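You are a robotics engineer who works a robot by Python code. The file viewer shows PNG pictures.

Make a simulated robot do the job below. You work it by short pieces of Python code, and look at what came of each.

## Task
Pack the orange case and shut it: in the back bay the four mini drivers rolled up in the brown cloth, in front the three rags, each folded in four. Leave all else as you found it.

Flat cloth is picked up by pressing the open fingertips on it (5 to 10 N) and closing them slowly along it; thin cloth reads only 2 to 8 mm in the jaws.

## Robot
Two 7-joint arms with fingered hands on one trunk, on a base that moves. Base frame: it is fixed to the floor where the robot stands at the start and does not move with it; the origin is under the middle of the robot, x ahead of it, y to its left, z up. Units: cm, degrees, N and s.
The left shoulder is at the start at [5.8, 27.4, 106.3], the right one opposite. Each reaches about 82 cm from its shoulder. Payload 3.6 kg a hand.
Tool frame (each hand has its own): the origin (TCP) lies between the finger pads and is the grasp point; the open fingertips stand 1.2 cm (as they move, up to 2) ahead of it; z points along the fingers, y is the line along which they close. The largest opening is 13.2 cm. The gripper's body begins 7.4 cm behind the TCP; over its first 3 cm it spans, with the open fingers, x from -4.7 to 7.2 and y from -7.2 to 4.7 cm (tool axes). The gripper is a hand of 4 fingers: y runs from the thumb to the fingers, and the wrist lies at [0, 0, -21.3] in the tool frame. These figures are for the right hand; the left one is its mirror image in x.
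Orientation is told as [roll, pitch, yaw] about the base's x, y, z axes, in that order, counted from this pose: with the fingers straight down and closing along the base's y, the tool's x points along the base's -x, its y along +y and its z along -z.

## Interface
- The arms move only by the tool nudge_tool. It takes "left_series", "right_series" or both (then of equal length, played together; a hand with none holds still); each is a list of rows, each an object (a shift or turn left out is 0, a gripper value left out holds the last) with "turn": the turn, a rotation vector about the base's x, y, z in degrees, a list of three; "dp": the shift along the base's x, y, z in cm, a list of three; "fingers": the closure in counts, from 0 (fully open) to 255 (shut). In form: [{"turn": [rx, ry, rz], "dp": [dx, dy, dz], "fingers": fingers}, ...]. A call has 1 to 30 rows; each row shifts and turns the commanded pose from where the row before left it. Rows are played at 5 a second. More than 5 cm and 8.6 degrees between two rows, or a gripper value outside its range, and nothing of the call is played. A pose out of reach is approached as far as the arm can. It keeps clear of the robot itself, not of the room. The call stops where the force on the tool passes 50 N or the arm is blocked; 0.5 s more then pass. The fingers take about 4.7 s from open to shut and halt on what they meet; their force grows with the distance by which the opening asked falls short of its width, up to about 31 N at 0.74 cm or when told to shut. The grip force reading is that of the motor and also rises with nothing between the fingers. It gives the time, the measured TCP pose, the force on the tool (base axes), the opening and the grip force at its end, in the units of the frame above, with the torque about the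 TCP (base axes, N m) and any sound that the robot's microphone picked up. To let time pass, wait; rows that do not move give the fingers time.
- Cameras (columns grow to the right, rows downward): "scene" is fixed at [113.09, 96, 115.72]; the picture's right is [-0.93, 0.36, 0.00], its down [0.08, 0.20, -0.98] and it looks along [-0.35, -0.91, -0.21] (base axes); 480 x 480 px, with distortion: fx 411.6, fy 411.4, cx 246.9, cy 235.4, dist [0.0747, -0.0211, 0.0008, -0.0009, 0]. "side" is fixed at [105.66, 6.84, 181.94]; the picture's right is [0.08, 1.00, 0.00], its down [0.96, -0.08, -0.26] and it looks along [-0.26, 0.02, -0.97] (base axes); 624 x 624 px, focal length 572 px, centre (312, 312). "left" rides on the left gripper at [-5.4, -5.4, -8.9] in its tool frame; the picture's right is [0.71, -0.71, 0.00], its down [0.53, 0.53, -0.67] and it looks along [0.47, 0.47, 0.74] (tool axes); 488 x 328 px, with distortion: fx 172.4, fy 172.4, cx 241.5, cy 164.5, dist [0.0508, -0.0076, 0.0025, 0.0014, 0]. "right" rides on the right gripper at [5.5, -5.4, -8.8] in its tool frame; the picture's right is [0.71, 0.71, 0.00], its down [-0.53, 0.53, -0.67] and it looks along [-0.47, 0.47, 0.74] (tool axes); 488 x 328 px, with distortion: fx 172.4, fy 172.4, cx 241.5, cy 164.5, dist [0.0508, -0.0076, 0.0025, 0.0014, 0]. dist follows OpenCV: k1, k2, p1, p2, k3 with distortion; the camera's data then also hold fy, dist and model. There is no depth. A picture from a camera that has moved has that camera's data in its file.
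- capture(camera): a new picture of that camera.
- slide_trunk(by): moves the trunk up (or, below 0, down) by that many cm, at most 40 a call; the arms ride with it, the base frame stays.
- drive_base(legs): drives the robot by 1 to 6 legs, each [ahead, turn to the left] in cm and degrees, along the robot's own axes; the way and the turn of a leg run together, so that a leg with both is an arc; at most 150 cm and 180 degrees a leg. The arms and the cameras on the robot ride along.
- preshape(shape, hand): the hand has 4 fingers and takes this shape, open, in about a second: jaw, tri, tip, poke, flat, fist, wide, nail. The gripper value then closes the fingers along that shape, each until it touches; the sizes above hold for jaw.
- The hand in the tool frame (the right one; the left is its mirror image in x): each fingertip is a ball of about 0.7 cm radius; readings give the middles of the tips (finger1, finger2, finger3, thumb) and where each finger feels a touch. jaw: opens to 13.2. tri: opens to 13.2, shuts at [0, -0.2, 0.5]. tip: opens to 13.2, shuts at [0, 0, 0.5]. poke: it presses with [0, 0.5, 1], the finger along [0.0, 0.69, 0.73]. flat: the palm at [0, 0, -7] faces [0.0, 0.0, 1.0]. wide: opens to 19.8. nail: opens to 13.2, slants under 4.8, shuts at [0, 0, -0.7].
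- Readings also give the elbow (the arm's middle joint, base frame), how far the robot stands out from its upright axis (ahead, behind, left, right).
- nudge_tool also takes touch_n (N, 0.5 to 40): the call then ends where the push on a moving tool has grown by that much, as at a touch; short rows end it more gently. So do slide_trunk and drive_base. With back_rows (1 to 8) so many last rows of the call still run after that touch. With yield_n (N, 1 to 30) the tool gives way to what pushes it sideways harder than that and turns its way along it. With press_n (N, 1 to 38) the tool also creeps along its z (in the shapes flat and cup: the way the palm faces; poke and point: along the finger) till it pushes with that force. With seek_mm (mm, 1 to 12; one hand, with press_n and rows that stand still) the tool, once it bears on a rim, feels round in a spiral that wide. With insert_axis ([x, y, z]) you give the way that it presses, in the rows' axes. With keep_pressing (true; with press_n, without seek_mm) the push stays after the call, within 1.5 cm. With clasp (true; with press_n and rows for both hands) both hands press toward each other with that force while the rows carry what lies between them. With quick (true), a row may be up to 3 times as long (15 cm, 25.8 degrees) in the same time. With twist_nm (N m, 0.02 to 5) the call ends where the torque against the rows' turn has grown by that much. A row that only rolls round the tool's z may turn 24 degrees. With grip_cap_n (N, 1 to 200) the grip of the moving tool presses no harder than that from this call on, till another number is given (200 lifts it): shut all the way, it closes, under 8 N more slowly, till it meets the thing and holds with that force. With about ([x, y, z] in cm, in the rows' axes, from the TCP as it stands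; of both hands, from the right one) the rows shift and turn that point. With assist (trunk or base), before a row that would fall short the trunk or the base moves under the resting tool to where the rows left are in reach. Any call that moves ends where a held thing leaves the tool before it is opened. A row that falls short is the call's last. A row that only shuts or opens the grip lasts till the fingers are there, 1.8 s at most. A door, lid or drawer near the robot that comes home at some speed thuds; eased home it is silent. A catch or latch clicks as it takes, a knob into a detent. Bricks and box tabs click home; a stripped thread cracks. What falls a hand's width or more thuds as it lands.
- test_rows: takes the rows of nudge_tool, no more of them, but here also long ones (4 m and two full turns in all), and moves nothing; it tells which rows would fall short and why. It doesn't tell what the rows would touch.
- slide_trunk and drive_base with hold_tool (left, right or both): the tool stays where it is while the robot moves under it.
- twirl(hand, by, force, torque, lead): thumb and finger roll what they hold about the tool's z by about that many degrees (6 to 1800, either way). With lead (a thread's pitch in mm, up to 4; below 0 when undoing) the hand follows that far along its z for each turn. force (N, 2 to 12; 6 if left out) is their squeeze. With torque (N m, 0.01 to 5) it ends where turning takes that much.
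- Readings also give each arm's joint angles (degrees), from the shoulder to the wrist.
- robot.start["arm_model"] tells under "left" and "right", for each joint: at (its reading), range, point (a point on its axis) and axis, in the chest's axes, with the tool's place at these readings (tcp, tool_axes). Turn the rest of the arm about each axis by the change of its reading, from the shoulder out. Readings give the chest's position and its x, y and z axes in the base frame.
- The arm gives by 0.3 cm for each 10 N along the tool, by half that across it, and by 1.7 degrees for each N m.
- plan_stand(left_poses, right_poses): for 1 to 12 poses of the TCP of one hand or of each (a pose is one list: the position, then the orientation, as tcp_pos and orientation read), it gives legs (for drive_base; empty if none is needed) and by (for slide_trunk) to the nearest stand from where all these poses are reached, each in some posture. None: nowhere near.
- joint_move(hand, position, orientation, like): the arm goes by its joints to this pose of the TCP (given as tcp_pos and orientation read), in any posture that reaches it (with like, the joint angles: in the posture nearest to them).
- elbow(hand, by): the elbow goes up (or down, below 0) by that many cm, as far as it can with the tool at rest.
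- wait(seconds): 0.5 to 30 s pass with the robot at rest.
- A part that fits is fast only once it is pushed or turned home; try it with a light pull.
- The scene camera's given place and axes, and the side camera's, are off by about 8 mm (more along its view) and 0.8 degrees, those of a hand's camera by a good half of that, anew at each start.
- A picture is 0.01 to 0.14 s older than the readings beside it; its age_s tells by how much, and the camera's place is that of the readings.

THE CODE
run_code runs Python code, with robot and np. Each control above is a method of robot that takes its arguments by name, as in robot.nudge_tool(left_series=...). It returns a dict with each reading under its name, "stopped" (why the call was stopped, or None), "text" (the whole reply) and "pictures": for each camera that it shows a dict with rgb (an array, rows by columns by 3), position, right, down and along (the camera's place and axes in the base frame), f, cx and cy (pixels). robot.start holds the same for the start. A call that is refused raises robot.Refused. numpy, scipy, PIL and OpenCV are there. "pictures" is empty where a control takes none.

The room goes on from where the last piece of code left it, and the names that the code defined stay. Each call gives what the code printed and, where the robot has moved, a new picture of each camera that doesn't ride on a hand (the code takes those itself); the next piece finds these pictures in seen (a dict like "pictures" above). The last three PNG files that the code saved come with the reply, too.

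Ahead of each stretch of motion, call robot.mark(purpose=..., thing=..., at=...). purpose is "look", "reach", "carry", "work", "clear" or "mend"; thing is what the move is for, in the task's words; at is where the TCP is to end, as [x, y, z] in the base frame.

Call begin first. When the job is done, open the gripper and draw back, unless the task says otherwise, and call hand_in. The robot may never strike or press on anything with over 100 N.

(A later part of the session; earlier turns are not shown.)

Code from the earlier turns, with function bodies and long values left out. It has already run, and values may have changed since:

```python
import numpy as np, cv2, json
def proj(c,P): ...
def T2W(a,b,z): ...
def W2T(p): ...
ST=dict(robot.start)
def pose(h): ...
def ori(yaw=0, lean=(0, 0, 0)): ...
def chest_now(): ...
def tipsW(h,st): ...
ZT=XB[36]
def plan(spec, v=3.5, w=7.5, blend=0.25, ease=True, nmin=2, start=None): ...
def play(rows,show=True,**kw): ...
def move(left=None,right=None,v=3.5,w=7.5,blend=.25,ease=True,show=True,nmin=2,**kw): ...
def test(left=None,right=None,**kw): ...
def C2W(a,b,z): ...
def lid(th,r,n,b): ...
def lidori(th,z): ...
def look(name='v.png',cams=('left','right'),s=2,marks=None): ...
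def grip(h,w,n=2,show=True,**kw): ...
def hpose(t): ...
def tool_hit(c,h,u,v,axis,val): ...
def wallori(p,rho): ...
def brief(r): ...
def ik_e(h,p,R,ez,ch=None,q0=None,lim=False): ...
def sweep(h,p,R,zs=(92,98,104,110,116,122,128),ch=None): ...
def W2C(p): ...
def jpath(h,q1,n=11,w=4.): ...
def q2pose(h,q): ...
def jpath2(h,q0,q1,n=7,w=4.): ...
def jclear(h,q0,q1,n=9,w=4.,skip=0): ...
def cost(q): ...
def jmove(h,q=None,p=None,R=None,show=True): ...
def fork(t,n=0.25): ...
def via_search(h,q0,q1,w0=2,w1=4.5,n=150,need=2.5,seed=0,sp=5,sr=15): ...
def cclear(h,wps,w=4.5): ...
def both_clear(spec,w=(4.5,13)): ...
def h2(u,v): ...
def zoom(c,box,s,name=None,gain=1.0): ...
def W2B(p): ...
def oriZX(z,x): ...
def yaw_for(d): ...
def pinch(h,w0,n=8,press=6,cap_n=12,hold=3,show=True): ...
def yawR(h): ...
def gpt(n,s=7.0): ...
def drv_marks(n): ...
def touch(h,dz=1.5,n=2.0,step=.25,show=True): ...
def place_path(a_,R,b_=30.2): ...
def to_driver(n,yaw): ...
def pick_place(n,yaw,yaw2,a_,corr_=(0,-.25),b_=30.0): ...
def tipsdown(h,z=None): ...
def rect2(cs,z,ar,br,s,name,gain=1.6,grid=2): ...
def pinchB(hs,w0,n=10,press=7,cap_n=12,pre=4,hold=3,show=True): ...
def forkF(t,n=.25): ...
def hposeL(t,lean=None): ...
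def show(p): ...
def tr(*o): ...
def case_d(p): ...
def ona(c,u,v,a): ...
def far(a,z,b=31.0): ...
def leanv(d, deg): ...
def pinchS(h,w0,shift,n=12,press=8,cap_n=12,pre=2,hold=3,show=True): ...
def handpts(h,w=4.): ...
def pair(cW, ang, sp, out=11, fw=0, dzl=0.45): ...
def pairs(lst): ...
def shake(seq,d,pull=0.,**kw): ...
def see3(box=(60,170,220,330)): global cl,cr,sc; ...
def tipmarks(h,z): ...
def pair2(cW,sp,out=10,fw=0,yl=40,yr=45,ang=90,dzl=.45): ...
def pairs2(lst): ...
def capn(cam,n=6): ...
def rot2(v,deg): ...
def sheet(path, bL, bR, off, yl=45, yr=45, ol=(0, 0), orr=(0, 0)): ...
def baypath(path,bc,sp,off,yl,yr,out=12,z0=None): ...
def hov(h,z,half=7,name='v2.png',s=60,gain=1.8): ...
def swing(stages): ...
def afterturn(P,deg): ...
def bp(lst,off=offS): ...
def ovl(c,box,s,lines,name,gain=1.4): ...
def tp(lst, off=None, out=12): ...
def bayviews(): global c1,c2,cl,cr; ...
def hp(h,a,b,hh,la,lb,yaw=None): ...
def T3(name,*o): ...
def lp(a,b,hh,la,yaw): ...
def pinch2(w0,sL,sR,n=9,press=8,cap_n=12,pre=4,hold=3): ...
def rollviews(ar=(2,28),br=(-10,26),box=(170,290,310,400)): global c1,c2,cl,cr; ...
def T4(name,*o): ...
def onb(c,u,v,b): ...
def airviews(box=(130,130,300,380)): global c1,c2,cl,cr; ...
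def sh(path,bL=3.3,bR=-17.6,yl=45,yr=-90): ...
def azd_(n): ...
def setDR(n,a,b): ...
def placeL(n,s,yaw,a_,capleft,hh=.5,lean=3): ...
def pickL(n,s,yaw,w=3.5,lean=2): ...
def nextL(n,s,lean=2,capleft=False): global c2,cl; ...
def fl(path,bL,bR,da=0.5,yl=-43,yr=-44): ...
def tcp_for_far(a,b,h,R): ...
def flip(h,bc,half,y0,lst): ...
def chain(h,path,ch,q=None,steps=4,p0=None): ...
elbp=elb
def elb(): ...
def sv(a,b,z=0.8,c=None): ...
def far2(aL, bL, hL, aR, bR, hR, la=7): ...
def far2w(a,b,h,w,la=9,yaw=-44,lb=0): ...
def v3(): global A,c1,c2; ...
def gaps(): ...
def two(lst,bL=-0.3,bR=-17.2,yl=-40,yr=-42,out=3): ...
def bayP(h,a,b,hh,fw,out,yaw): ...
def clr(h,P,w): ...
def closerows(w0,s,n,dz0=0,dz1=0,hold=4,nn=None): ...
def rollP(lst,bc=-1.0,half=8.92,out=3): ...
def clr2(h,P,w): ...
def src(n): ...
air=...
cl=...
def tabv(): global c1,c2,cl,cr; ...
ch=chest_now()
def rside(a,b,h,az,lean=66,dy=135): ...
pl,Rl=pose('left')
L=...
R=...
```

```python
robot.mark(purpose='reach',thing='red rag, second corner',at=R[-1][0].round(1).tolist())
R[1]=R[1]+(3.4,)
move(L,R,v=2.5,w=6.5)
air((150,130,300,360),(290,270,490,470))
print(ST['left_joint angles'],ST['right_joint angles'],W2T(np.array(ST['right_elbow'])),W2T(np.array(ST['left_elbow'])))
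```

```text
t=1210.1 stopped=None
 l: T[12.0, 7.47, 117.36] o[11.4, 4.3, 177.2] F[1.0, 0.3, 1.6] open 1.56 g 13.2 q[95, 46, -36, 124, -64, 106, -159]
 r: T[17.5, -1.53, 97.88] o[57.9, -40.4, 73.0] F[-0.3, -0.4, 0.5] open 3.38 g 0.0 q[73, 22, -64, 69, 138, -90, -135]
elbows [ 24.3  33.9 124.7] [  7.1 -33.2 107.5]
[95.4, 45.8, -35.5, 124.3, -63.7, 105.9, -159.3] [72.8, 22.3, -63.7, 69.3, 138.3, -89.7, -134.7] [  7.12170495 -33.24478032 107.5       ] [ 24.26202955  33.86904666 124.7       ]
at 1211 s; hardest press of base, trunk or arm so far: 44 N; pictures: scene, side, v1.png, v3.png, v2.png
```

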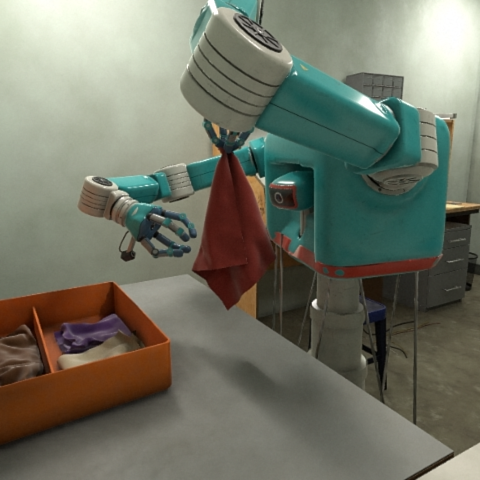

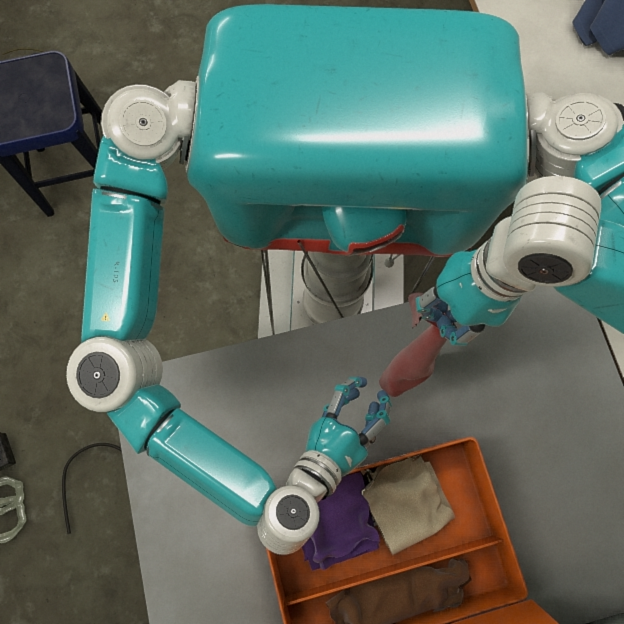

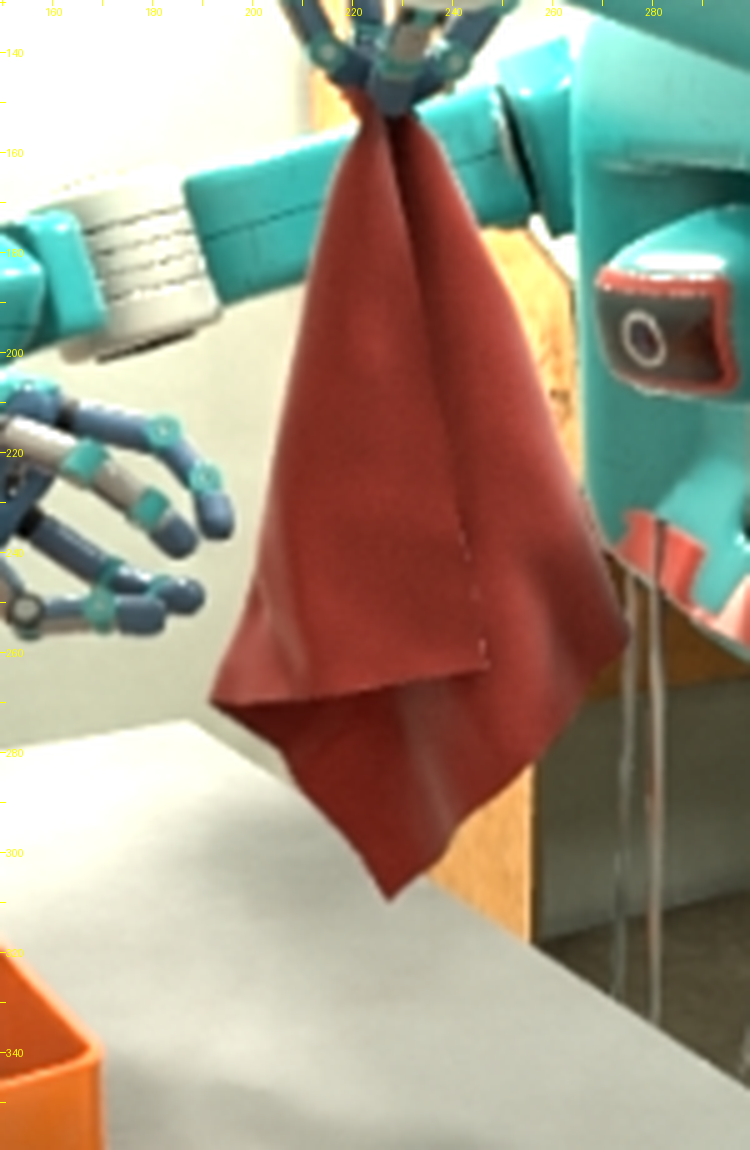

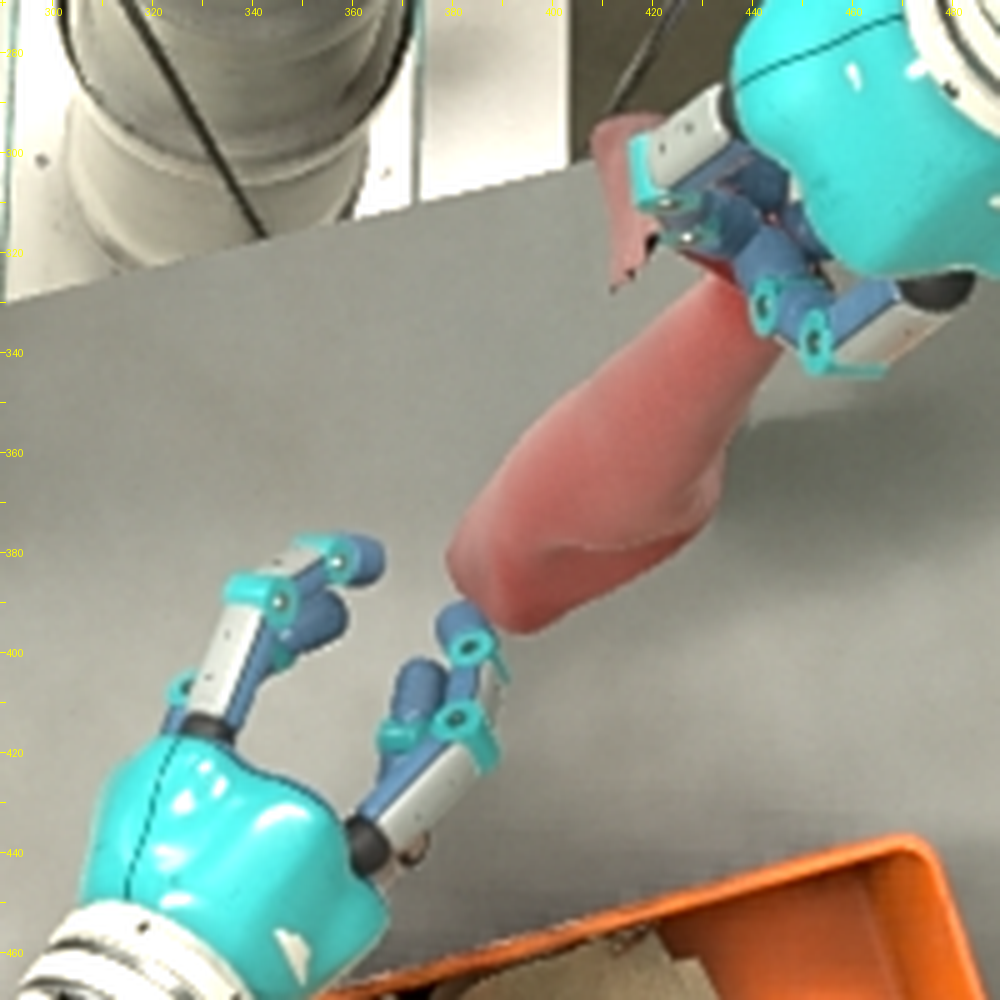

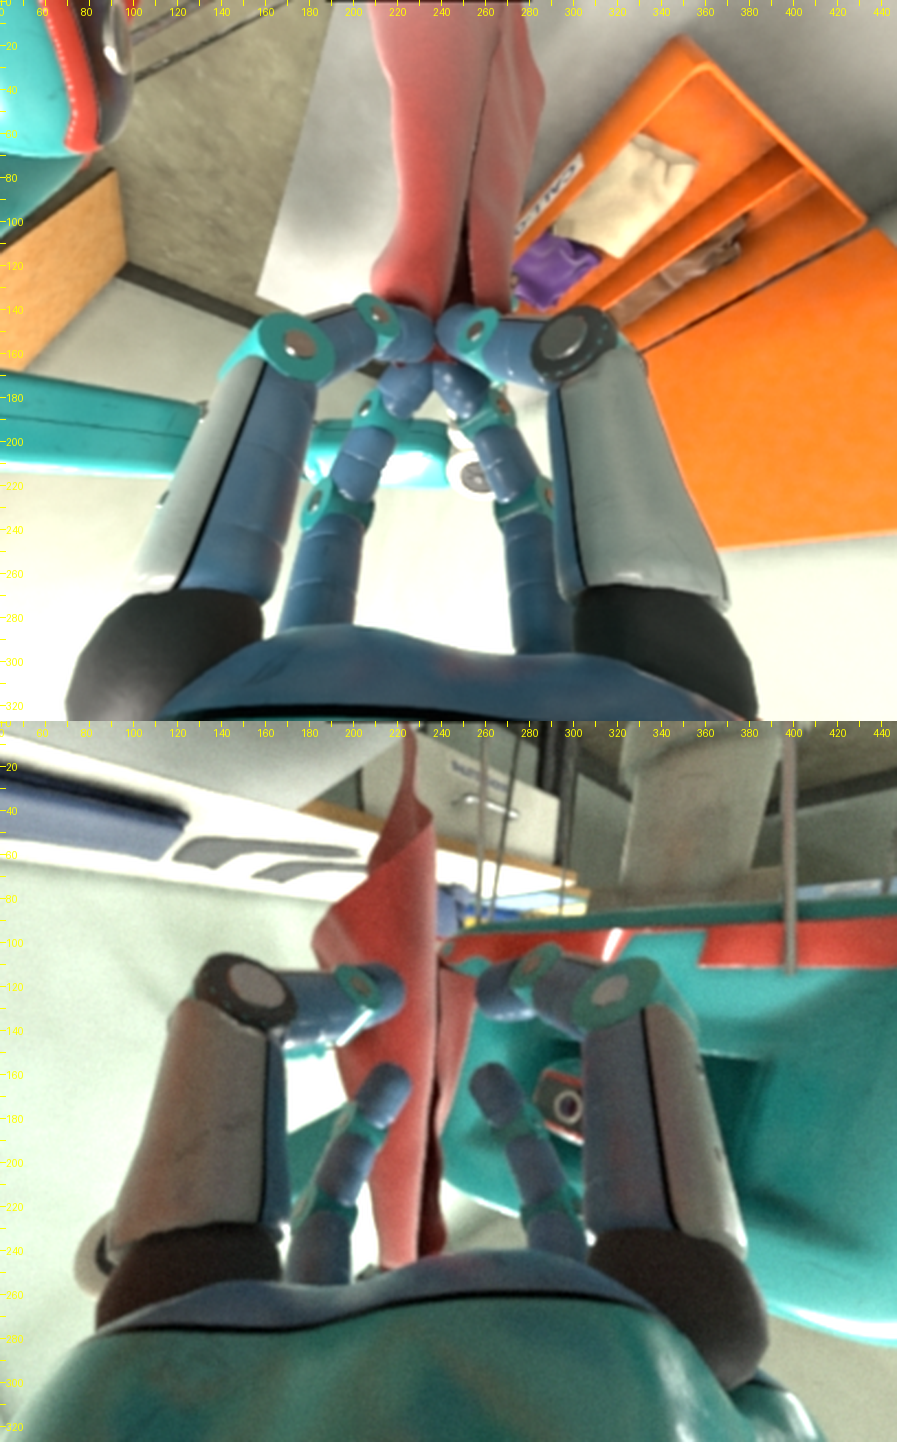

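```python
cr=capn('right',10);c2=capn('side',10)
zoom(cr,(200,70,290,200),9,'v2.png',1.7);zoom(c2,(385,280,465,400),9,'v3.png',1.7)
for uv in [(238,106),(238,110)]:
    T4('corner',(c2,412,327),(cr,*uv))
```

```text
corner [ 8.5  8.8 16.9] [0.22, 0.22]
corner [ 8.6  8.7 17.5] [0.23, 0.23]
at 1211 s; hardest press of base, trunk or arm so far: 44 N; pictures: v2.png, v3.png
```

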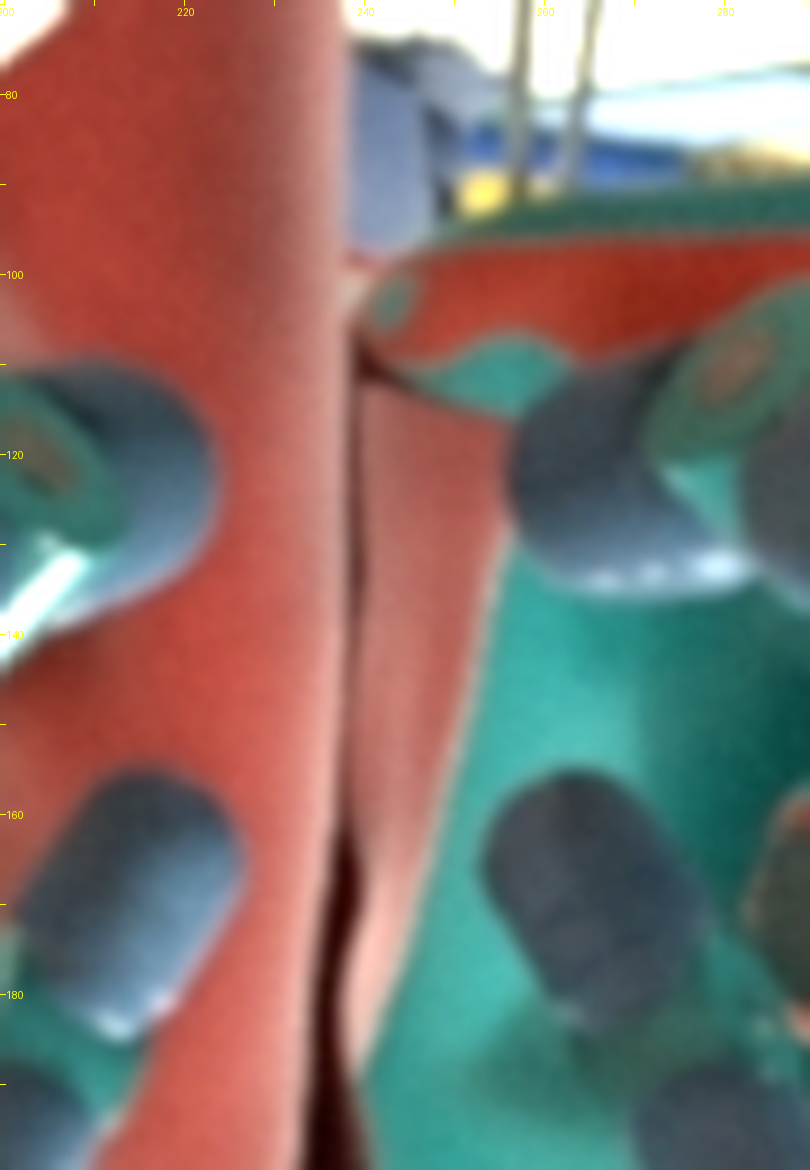

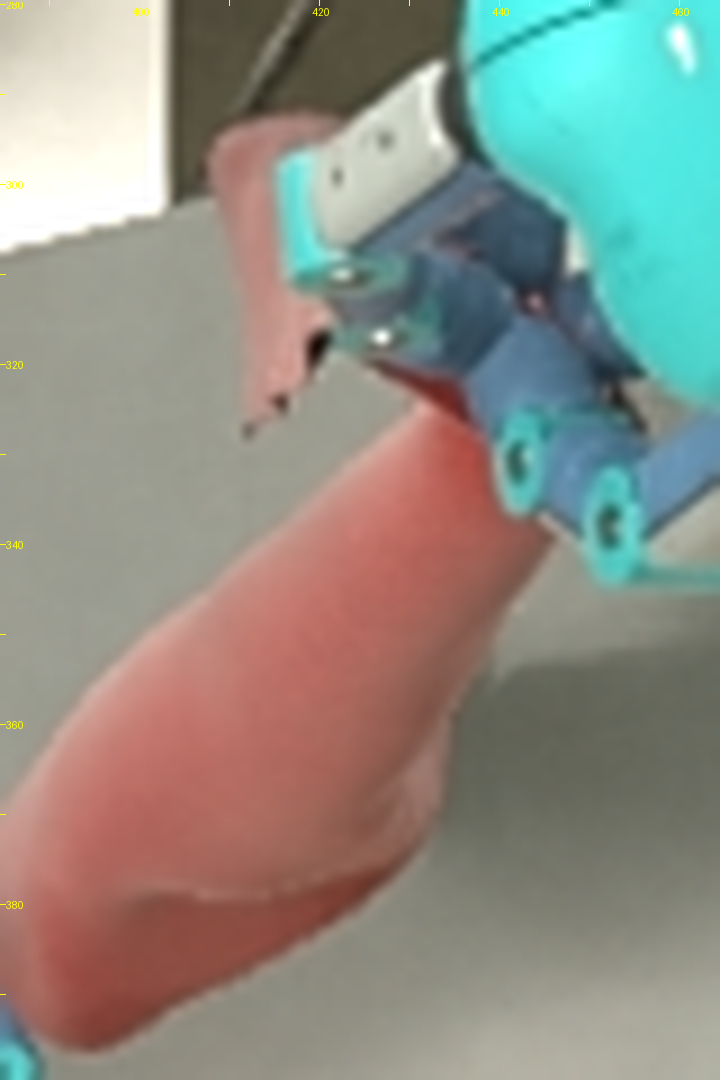

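```python
c1=capn('scene',8)
P=T4('corner',(c2,412,327),(cr,239.5,111.5))
T4('far lobe near side',(c2,408,298),(cr,258,116))
T4('far lobe',(c2,415,293),(c1,275,257))
T4('main lobe',(c2,388,392),(c1,191,270))
T4('main lobe r',(cr,225,58),(c1,191,270))
T4('main lobe near side',(c2,379,382),(cr,237,45))
T4('first corner',(c1,247,262),(cr,182,97))
B=T4('bottom',(c1,227,309),(cr,225,2))
print(proj(c2,B),proj(c1,P))
zoom(cr,(160,0,300,260),5,'v2.png',1.7)
print((W2T(np.array(cr['position']))-[0,0,ZT]).round(1))
```

```text
corner [ 8.5  8.6 17.6] [0.12, 0.12]
far lobe near side [ 4.1  9.2 18.4] [0.18, 0.18]
far lobe [ 3.4 10.5 17.9] [0.01, 0.01]
main lobe [17.3  2.5 15.4] [0.29, 0.29]
main lobe r [16.9  0.5 14.4] [0.32, 0.32]
main lobe near side [14.9  2.  12.7] [0.05, 0.05]
first corner [12.9 15.2 17.5] [1.8, 1.8]
bottom [12.1  6.9  7.8] [0.02, 0.02]
[[398.88918624 363.41197457]] [[247.13548528 259.50326005]]
[24.8 -9.7 17.1]
at 1211 s; hardest press of base, trunk or arm so far: 44 N; pictures: v2.png
```

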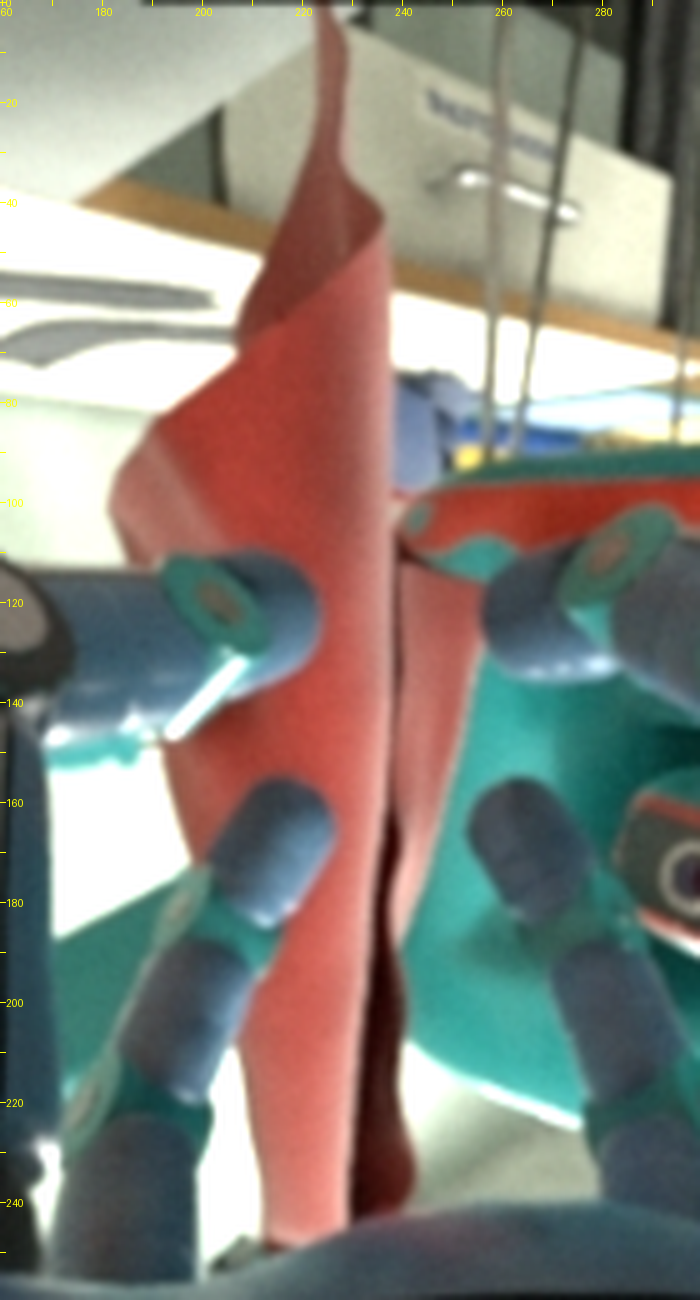

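```python
AZ=-58;LN=82
u=-np.array([np.cos(np.radians(AZ)),np.sin(np.radians(AZ))]);n=np.array([u[1],-u[0]]);print(u,n)
W1=np.array([8.45,7.7]);S=W1-3.0*u
R=[rside(14.6,-0.9,20,-56,74)+(4.4,),rside(S[0]-.3,S[1],20,AZ,LN)]
full=R+[rside(*W1,19.9,AZ,LN),rside(7.15,8.4,19.9,AZ,LN)]
ch=chest_now()
for q,e1,e2,_ in chain('right',full,ch,p0=pose('right')): print(q.round(0),round(e1,1),round(e2,1),elbp('right',q,ch))
both_clear({'right':full},(1.5,4.4));test(None,full)
```

```text
[-0.52991926  0.8480481 ] [0.8480481  0.52991926]
[  64.   28.  -62.   82.  141.  -78. -130.] 0.0 0.0 [  4. -37.  26.]
[  58.   24.  -63.   92.  140.  -66. -127.] 0.0 0.0 [  3. -35.  22.]
[  58.   21.  -64.   94.  139.  -62. -126.] 0.0 0.0 [  3. -34.  22.]
[  58.   21.  -65.   96.  137.  -60. -125.] 0.0 0.0 [  3. -34.  22.]
min hands, caseL, caseR, tableL, tableR [13.6 32.9  6.  38.  11. ]
7 rows: every row is in reach
right fingertips at the last pose, as now bent (base frame): [[83.4, 23.0, 96.1], [83.1, 23.4, 99.3], [85.5, 25.5, 99.3], [85.8, 25.2, 96.1]]
at 1211 s; hardest press of base, trunk or arm so far: 44 N; pictures: scene, side
```

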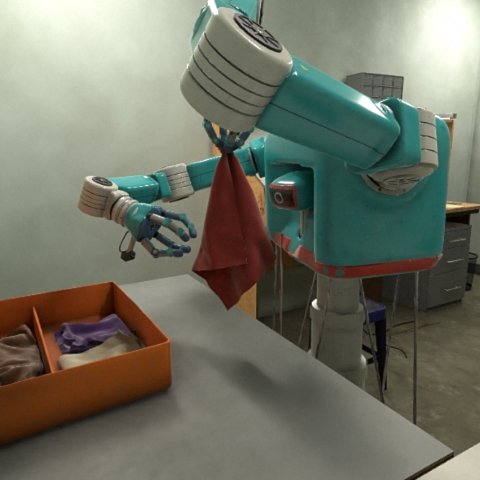

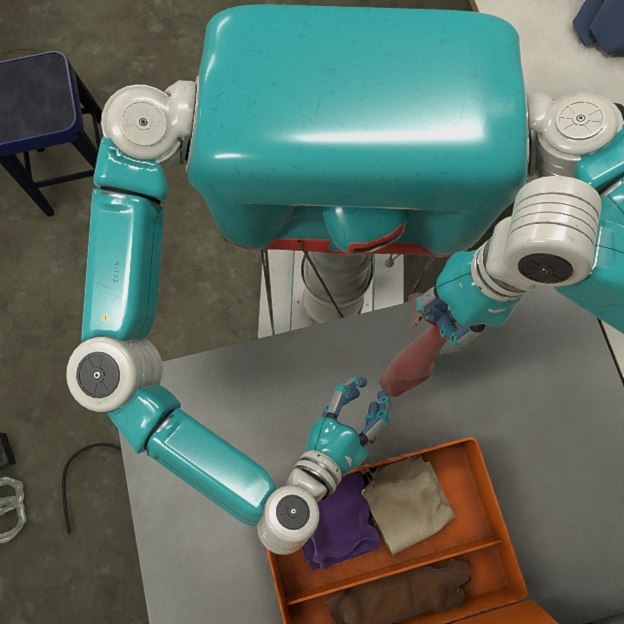

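```python
R=[rside(12.8,-1.0,20,-58,76)+(4.4,),rside(S[0]-.3,S[1],20,AZ,LN)]
robot.mark(purpose='reach',thing='red rag, second corner',at=R[-1][0].round(1).tolist())
move(None,R,v=2.0,w=6)
def air2(rb=(170,40,310,260),sb=(350,280,470,410)):
    global c1,c2,cl,cr
    c1=capn('scene',8);c2=capn('side',8);cr=capn('right',8);cl=capn('left',4)
    zoom(c1,(170,130,300,330),5,'v1.png',1.8);zoom(c2,sb,8,'v3.png',1.7);zoom(cr,rb,5,'v2.png',1.7)
air2()
```

```text
t=1212.7 stopped=None
 l: T[11.99, 7.48, 117.38] o[11.5, 4.3, 177.3] F[0.7, 0.2, 1.6] open 1.56 g 12.5 q[96, 46, -35, 124, -64, 106, -159]
 r: T[9.74, 5.18, 97.9] o[78.5, -44.5, 49.3] F[-0.4, -0.7, 0.6] open 4.35 g 0.0 q[59, 24, -63, 93, 141, -66, -127]
elbows [ 24.3  33.9 124.7] [  3.2 -35.6 100.7]
at 1214 s; hardest press of base, trunk or arm so far: 44 N; pictures: scene, side, v1.png, v3.png, v2.png
```

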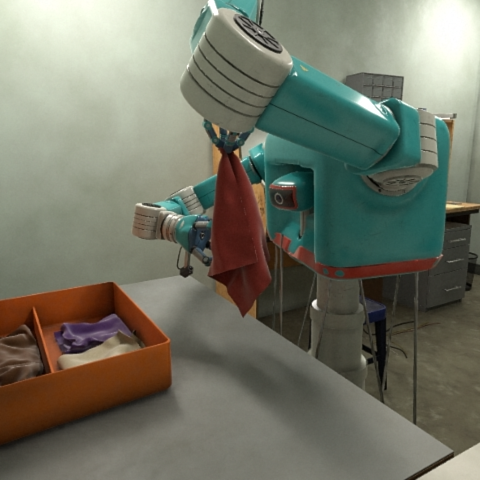

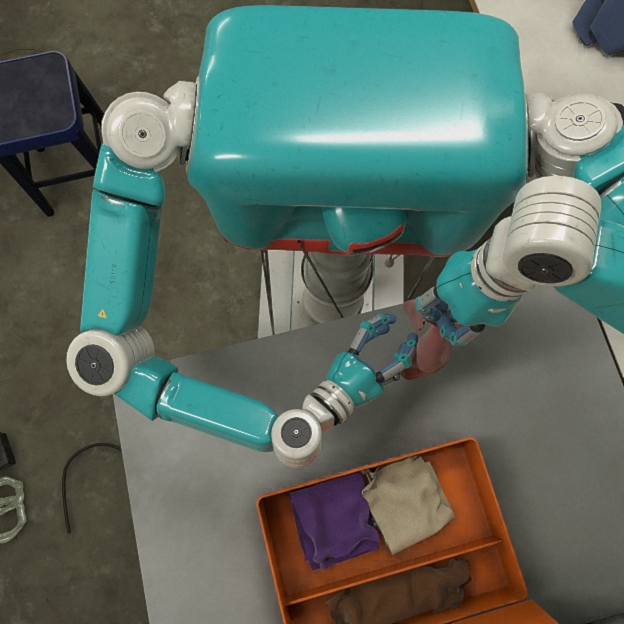

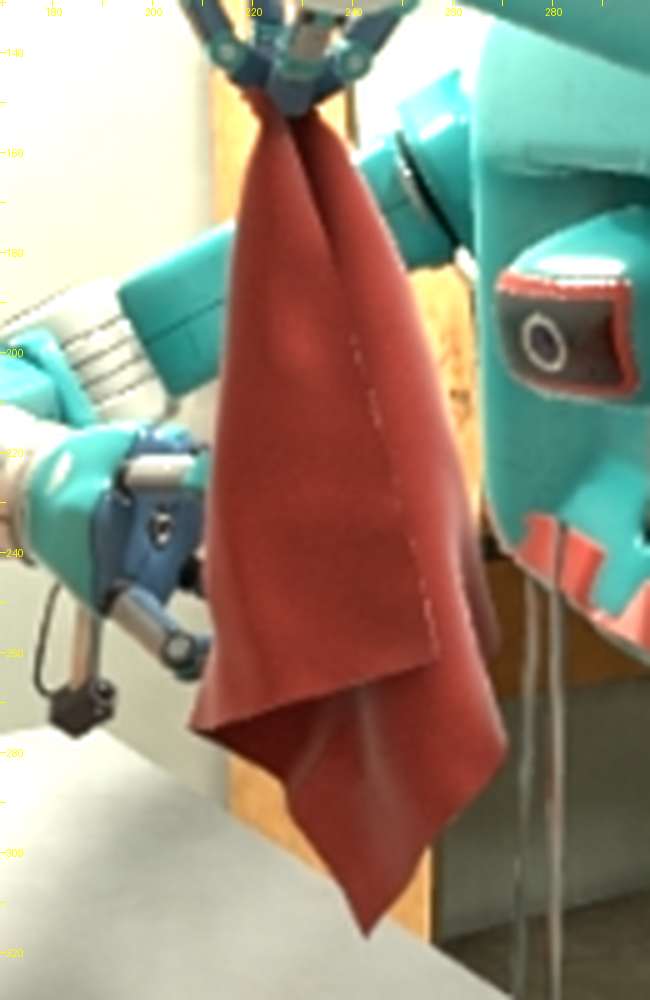

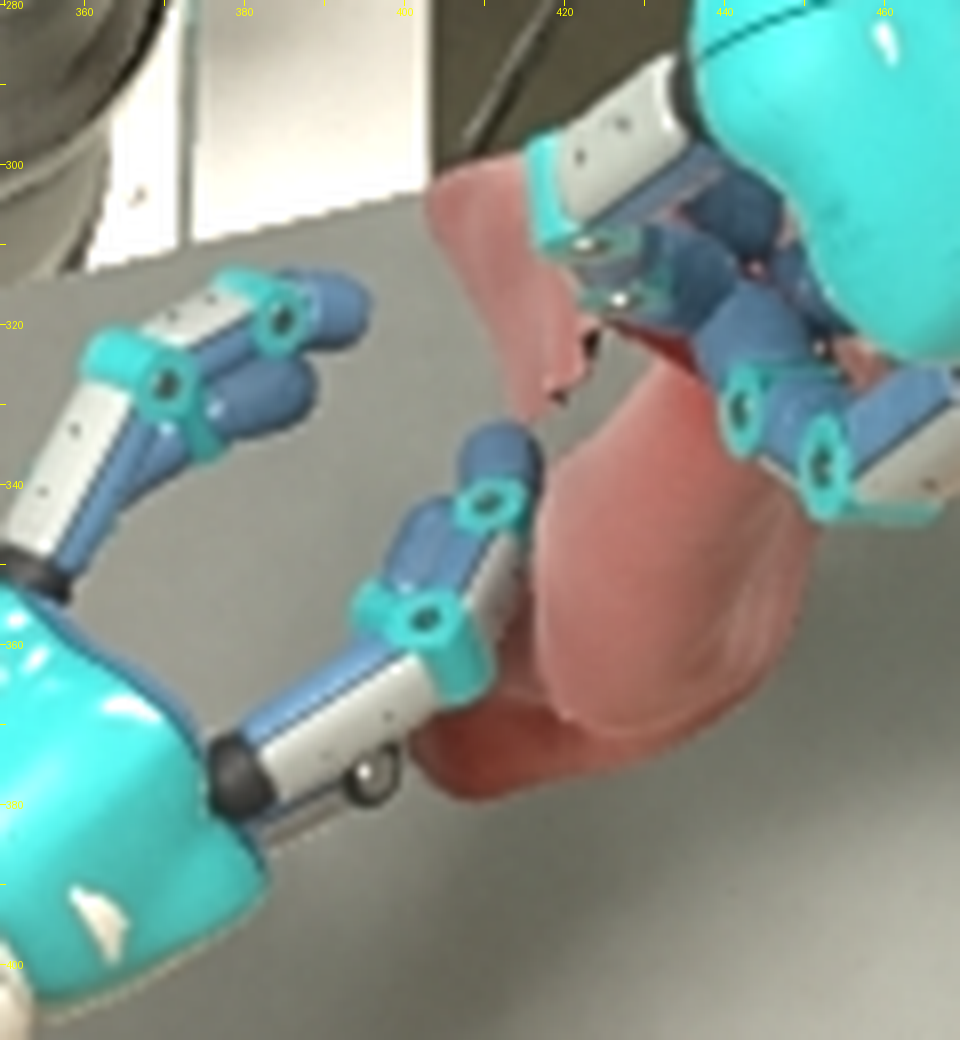

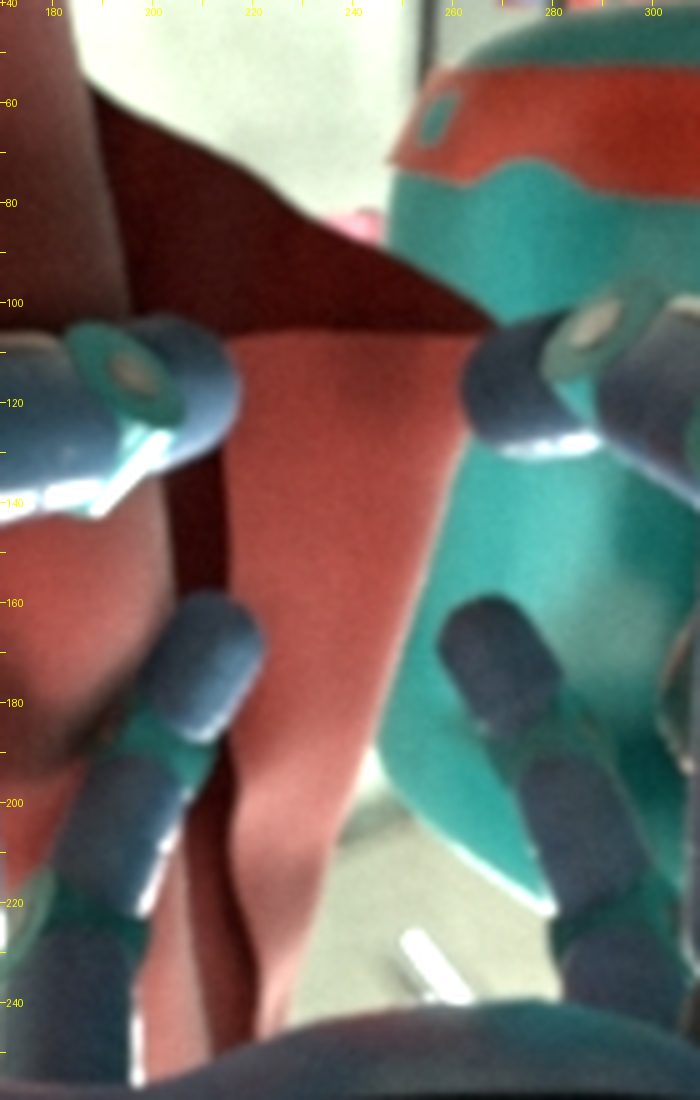

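```python
P=T4('corner',(c2,414.5,334),(cr,213,108))
T4('lobe near',(c2,402.5,305),(cr,268,107))
T4('edge up',(c2,419,329),(cr,215,140))
T4('edge up2',(c2,423,322),(cr,214,192))
T4('fold far',(c1,271,279),(cr,222,75))
t=tipsW('right',ST)
for p in t: print((W2T(p)-[0,0,ZT]).round(1),proj(c2,p).round(0),proj(cr,p).round(0))
```

```text
corner [ 9.8  8.6 17.9] [0.16, 0.16]
lobe near [ 5.   8.  18.4] [0.2, 0.2]
edge up [ 9.7  8.8 20.5] [0.19, 0.19]
edge up2 [10.1  8.5 25.8] [0.47, 0.47]
fold far [ 6.6 14.1 15.8] [0.79, 0.79]
[ 7.9  4.3 18. ] [[385. 330.]] [[274. 122.]]
[ 7.7  4.9 21.9] [[392. 321.]] [[266. 170.]]
[11.   7.  21.9] [[412. 339.]] [[214. 169.]]
[11.4  6.5 17.9] [[405. 348.]] [[206. 121.]]
at 1214 s; hardest press of base, trunk or arm so far: 44 N; pictures: none, as the robot has not moved
```

```python
R=[rside(10.1,8.0,20,AZ,LN+3)]
robot.mark(purpose='reach',thing='red rag, second corner',at=R[-1][0].round(1).tolist())
move(None,R,v=1.0,w=4)
air2()
t=tipsW('right',ST)
for p in t: print((W2T(p)-[0,0,ZT]).round(1),proj(c2,p).round(0),proj(cr,p).round(0))
```

```text
t=1215.3 stopped=None
 l: T[12.0, 7.48, 117.37] o[11.5, 4.3, 177.3] F[0.8, 0.3, 1.6] open 1.56 g 12.7 q[96, 46, -35, 124, -64, 106, -159]
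 r: T[10.12, 7.97, 97.84] o[82.8, -44.5, 46.3] F[-0.3, -0.8, 0.4] open 4.35 g 0.1 q[58, 19, -63, 88, 141, -65, -128]
elbows [ 24.3  33.9 124.7] [  3.6 -32.9  99.5]
[ 8.3  7.2 17.9] [[404. 327.]] [[274. 122.]]
[ 8.1  7.6 21.9] [[410. 320.]] [[266. 170.]]
[11.4  9.7 21.8] [[430. 338.]] [[214. 169.]]
[11.7  9.3 17.8] [[423. 345.]] [[206. 121.]]
at 1217 s; hardest press of base, trunk or arm so far: 44 N; pictures: scene, side, v1.png, v3.png, v2.png
```

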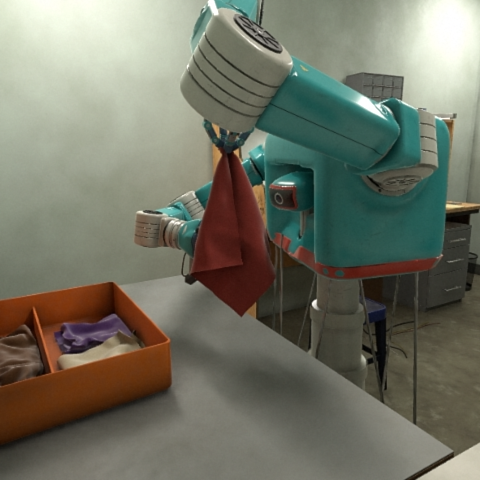

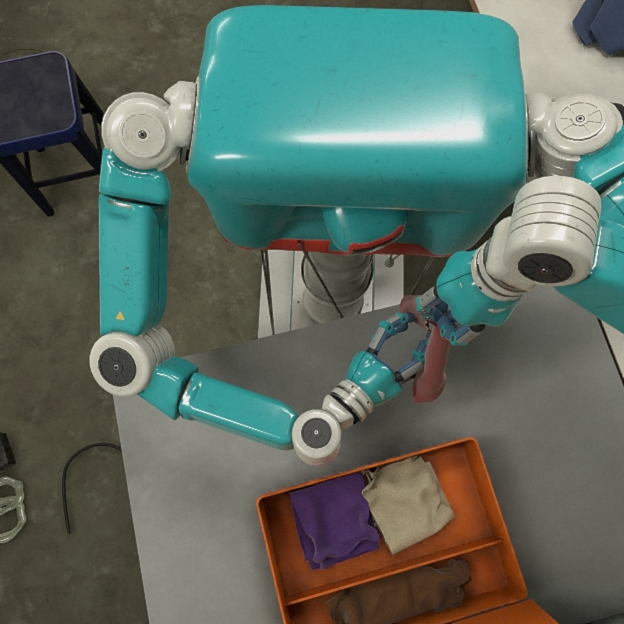

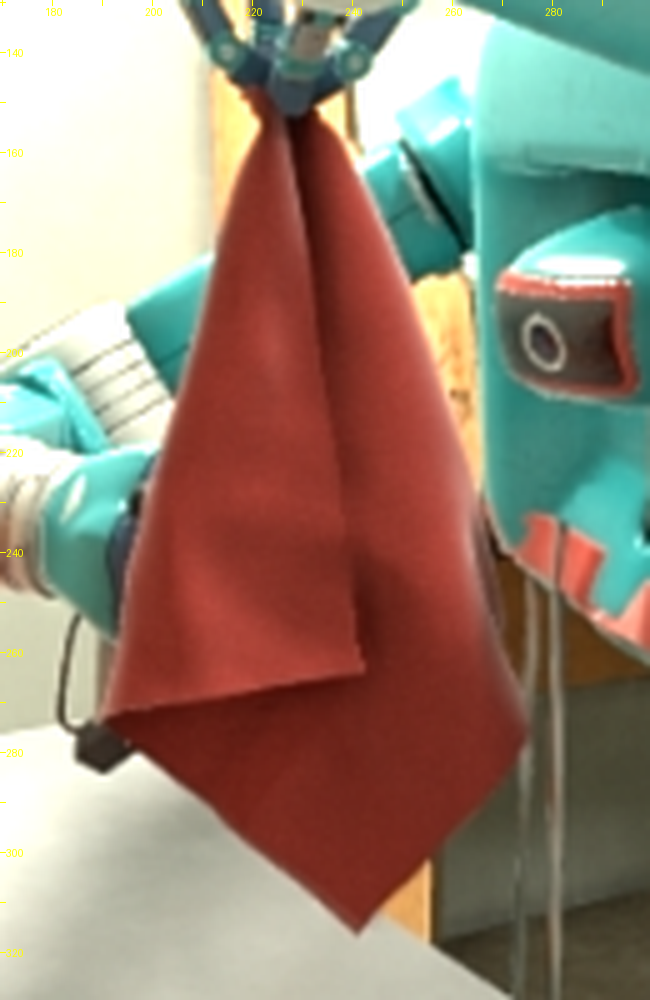

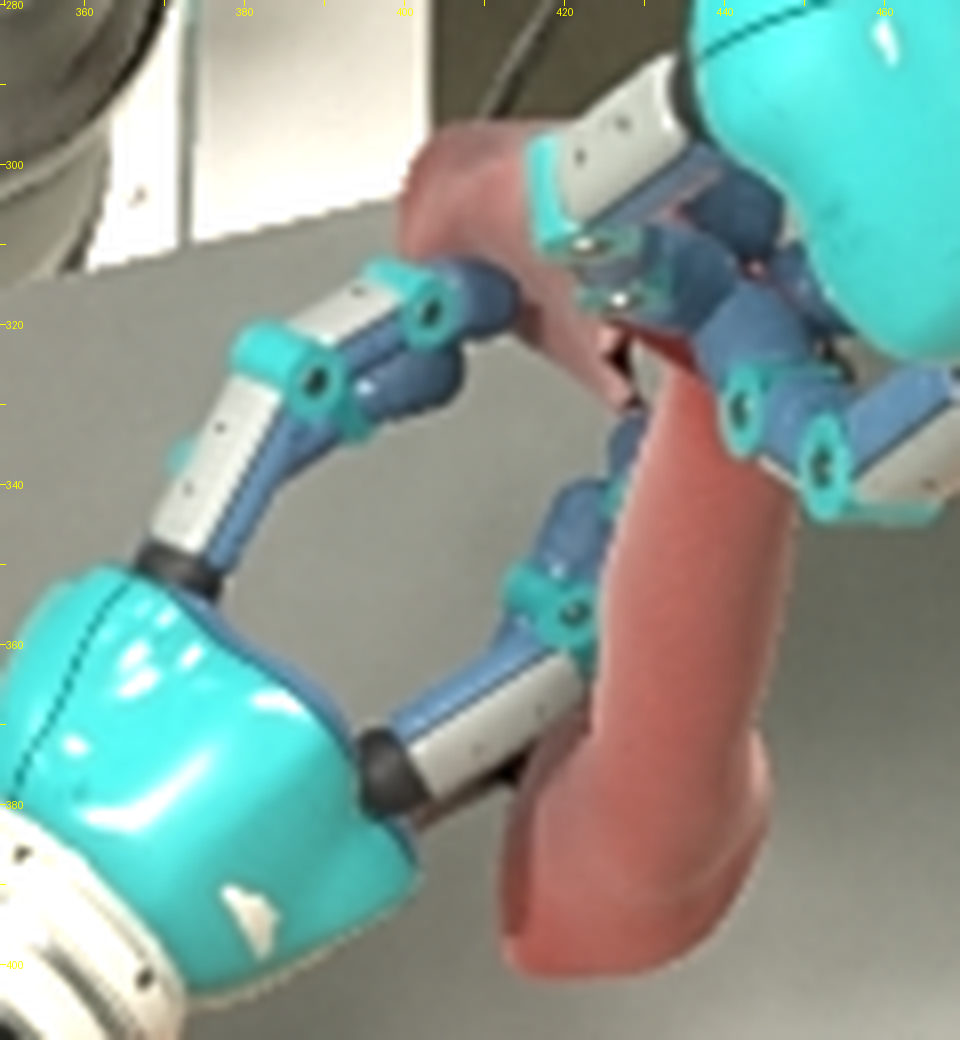

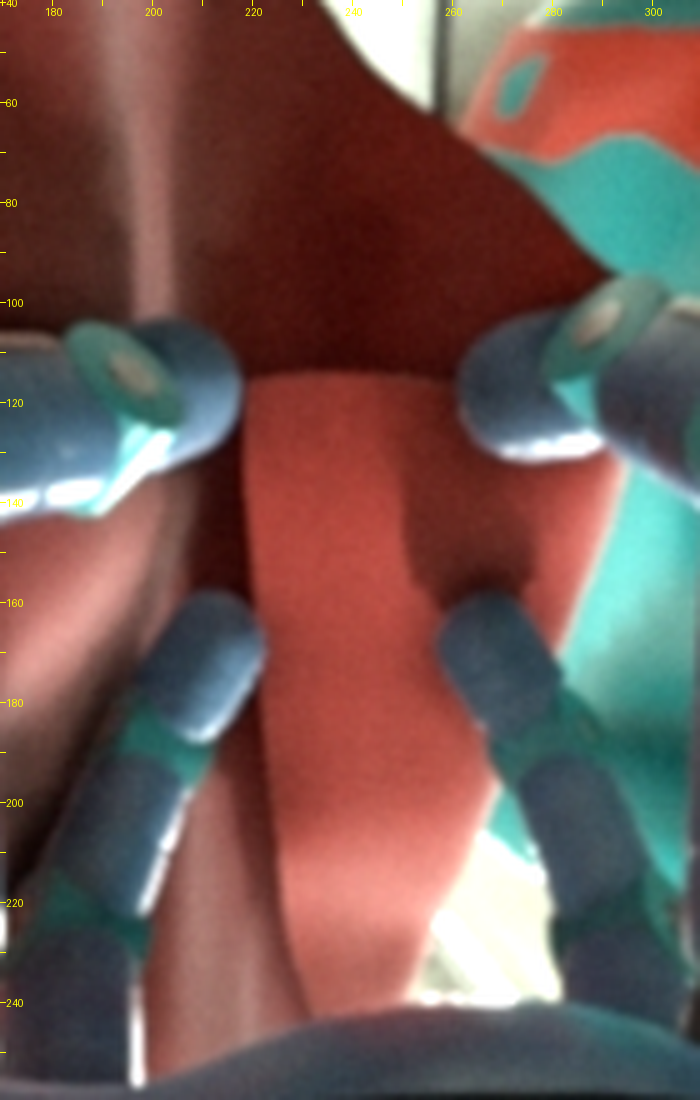

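```python
print(ST['trunk travel left (down, up)'])
ch=chest_now()
for lb in (12,22,30):
  for H in (45,47):
    for q,e1,e2,_ in chain('left',[(T2W(12,7.5,ZT+H),ori(-190,leanv((-0.2,1),lb)))],ch,p0=pose('left')): print(lb,H,q.round(0),round(e1,1),round(e2,1),elbp('left',q,ch))
for az in (-95,-80):
  for dy in (135,):
    full=[rside(10,3,20,-75,90,dy),rside(7.5,3.5,21.5,az,112,dy),rside(7,6,23.5,az,130,dy),rside(7,8.6,27,az,130,dy)]
    for q,e1,e2,_ in chain('right',full,ch,p0=pose('right')): print(az,q.round(0),round(e1,1),round(e2,1),elbp('right',q,ch))
    both_clear({'right':full},(1.5,4.4))
r=test([(T2W(12,7.5,ZT+47),ori(-190,leanv((-0.2,1),22)))]*4,full)
```

```text
[-42.3, 25.3]
12 45 [ 103.   46.  -34.  116.  -59.  110. -159.] 0.0 0.0 [23. 33. 50.]
12 47 [ 105.   45.  -34.  112.  -58.  112. -160.] 0.0 0.0 [23. 33. 51.]
22 45 [  98.   49.  -29.  122.  -63.  104. -159.] 0.0 0.0 [23. 36. 49.]
22 47 [ 101.   49.  -28.  119.  -62.  106. -159.] 0.0 0.0 [23. 35. 50.]
30 45 [  94.   52.  -24.  127.  -66.   99. -159.] 0.0 0.0 [24. 38. 47.]
30 47 [  97.   52.  -24.  124.  -65.  101. -159.] 0.0 0.0 [23. 37. 48.]
-95 [  46.   32.  -59.  105.  139.  -50. -127.] 0.0 0.0 [ -3. -40.  19.]
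-95 [  19.   26.  -51.  115.  140.  -37. -143.] 0.0 0.0 [-15. -36.  10.]
-95 [  11.   11.  -49.  106.  147.  -49. -156.] 0.0 0.0 [-17. -28.   6.]
-95 [  14.    8.  -51.  109.  145.  -41. -153.] 0.0 0.0 [-15. -27.   7.]
min hands, caseL, caseR, tableL, tableR [ 8.8 32.9  9.3 38.   5.2]
-80 [  46.   32.  -59.  105.  139.  -50. -127.] 0.0 0.0 [ -3. -40.  19.]
-80 [  28.   24.  -53.  105.  147.  -52. -141.] 0.0 0.0 [-10. -36.  11.]
-80 [  21.   11.  -51.   98.  153.  -59. -150.] 0.0 0.0 [-12. -29.   8.]
-80 [  23.    9.  -52.  101.  152.  -52. -148.] 0.0 0.0 [-10. -28.   8.]
min hands, caseL, caseR, tableL, tableR [ 8.7 32.9  9.3 38.   5.1]
12 rows: every row is in reach
left fingertips at the last pose, as now bent (base frame): [[88.8, 23.7, 124.5], [89.7, 23.1, 124.9], [90.3, 23.8, 124.8], [89.8, 24.7, 124.1]]
right fingertips at the last pose, as now bent (base frame): [[82.2, 25.0, 103.7], [83.0, 22.6, 106.7], [86.7, 23.9, 106.7], [86.0, 26.4, 103.6]]
at 1217 s; hardest press of base, trunk or arm so far: 44 N; pictures: scene, side
```

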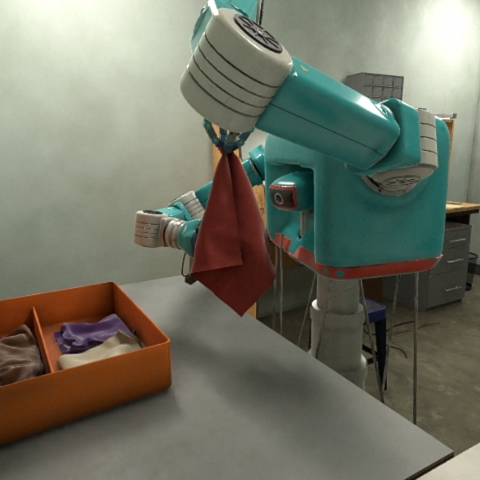

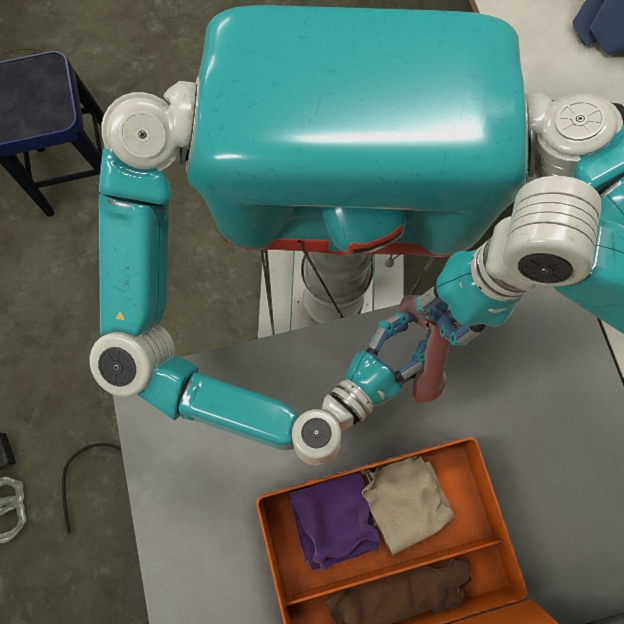

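```python
L=[(T2W(12,7.5,ZT+H),ori(-190,leanv((-0.2,1),lb))) for H,lb in((40.5,12),(47,17),(53,21))]
R=[rside(11,3.5,21,-64,85),rside(9,1.5,26.5,-78,100),rside(7.3,4,28.5,-90,130)]
for h,P in(('left',L),('right',R+[rside(7,8.6,33,-90,130)])):
    for q,e1,e2,_ in chain(h,P,ch,p0=pose(h)): print(h,q.round(0),round(e1,1),round(e2,1),elbp(h,q,ch))
both_clear({'left':L,'right':R},(1.5,4.4));r=test(L,R)
```

```text
left [  97.   46.  -36.  123.  -63.  107. -157.] 0.0 0.0 [24. 34. 48.]
left [ 103.   47.  -31.  115.  -60.  109. -160.] 0.0 0.0 [23. 34. 51.]
left [ 109.   47.  -28.  107.  -58.  112. -162.] 0.0 0.0 [22. 34. 54.]
right [  55.   28.  -60.   95.  142.  -62. -127.] 0.0 0.0 [  1. -37.  22.]
right [  42.   34.  -52.  113.  145.  -46. -126.] 0.0 0.0 [ -5. -41.  18.]
right [  17.   15.  -47.  112.  150.  -45. -147.] 0.0 0.0 [-14. -30.   8.]
right [  23.    9.  -51.  115.  146.  -34. -144.] 0.0 0.0 [-11. -28.   8.]
min hands, caseL, caseR, tableL, tableR [14.2 33.   9.4 38.2  9.3]
11 rows: every row is in reach
left fingertips at the last pose, as now bent (base frame): [[88.8, 23.7, 130.5], [89.7, 23.1, 130.8], [90.3, 23.8, 130.8], [89.8, 24.7, 130.1]]
right fingertips at the last pose, as now bent (base frame): [[83.4, 20.9, 105.2], [83.8, 18.4, 108.2], [87.7, 19.0, 108.2], [87.4, 21.6, 105.1]]
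at 1217 s; hardest press of base, trunk or arm so far: 44 N; pictures: scene, side
```

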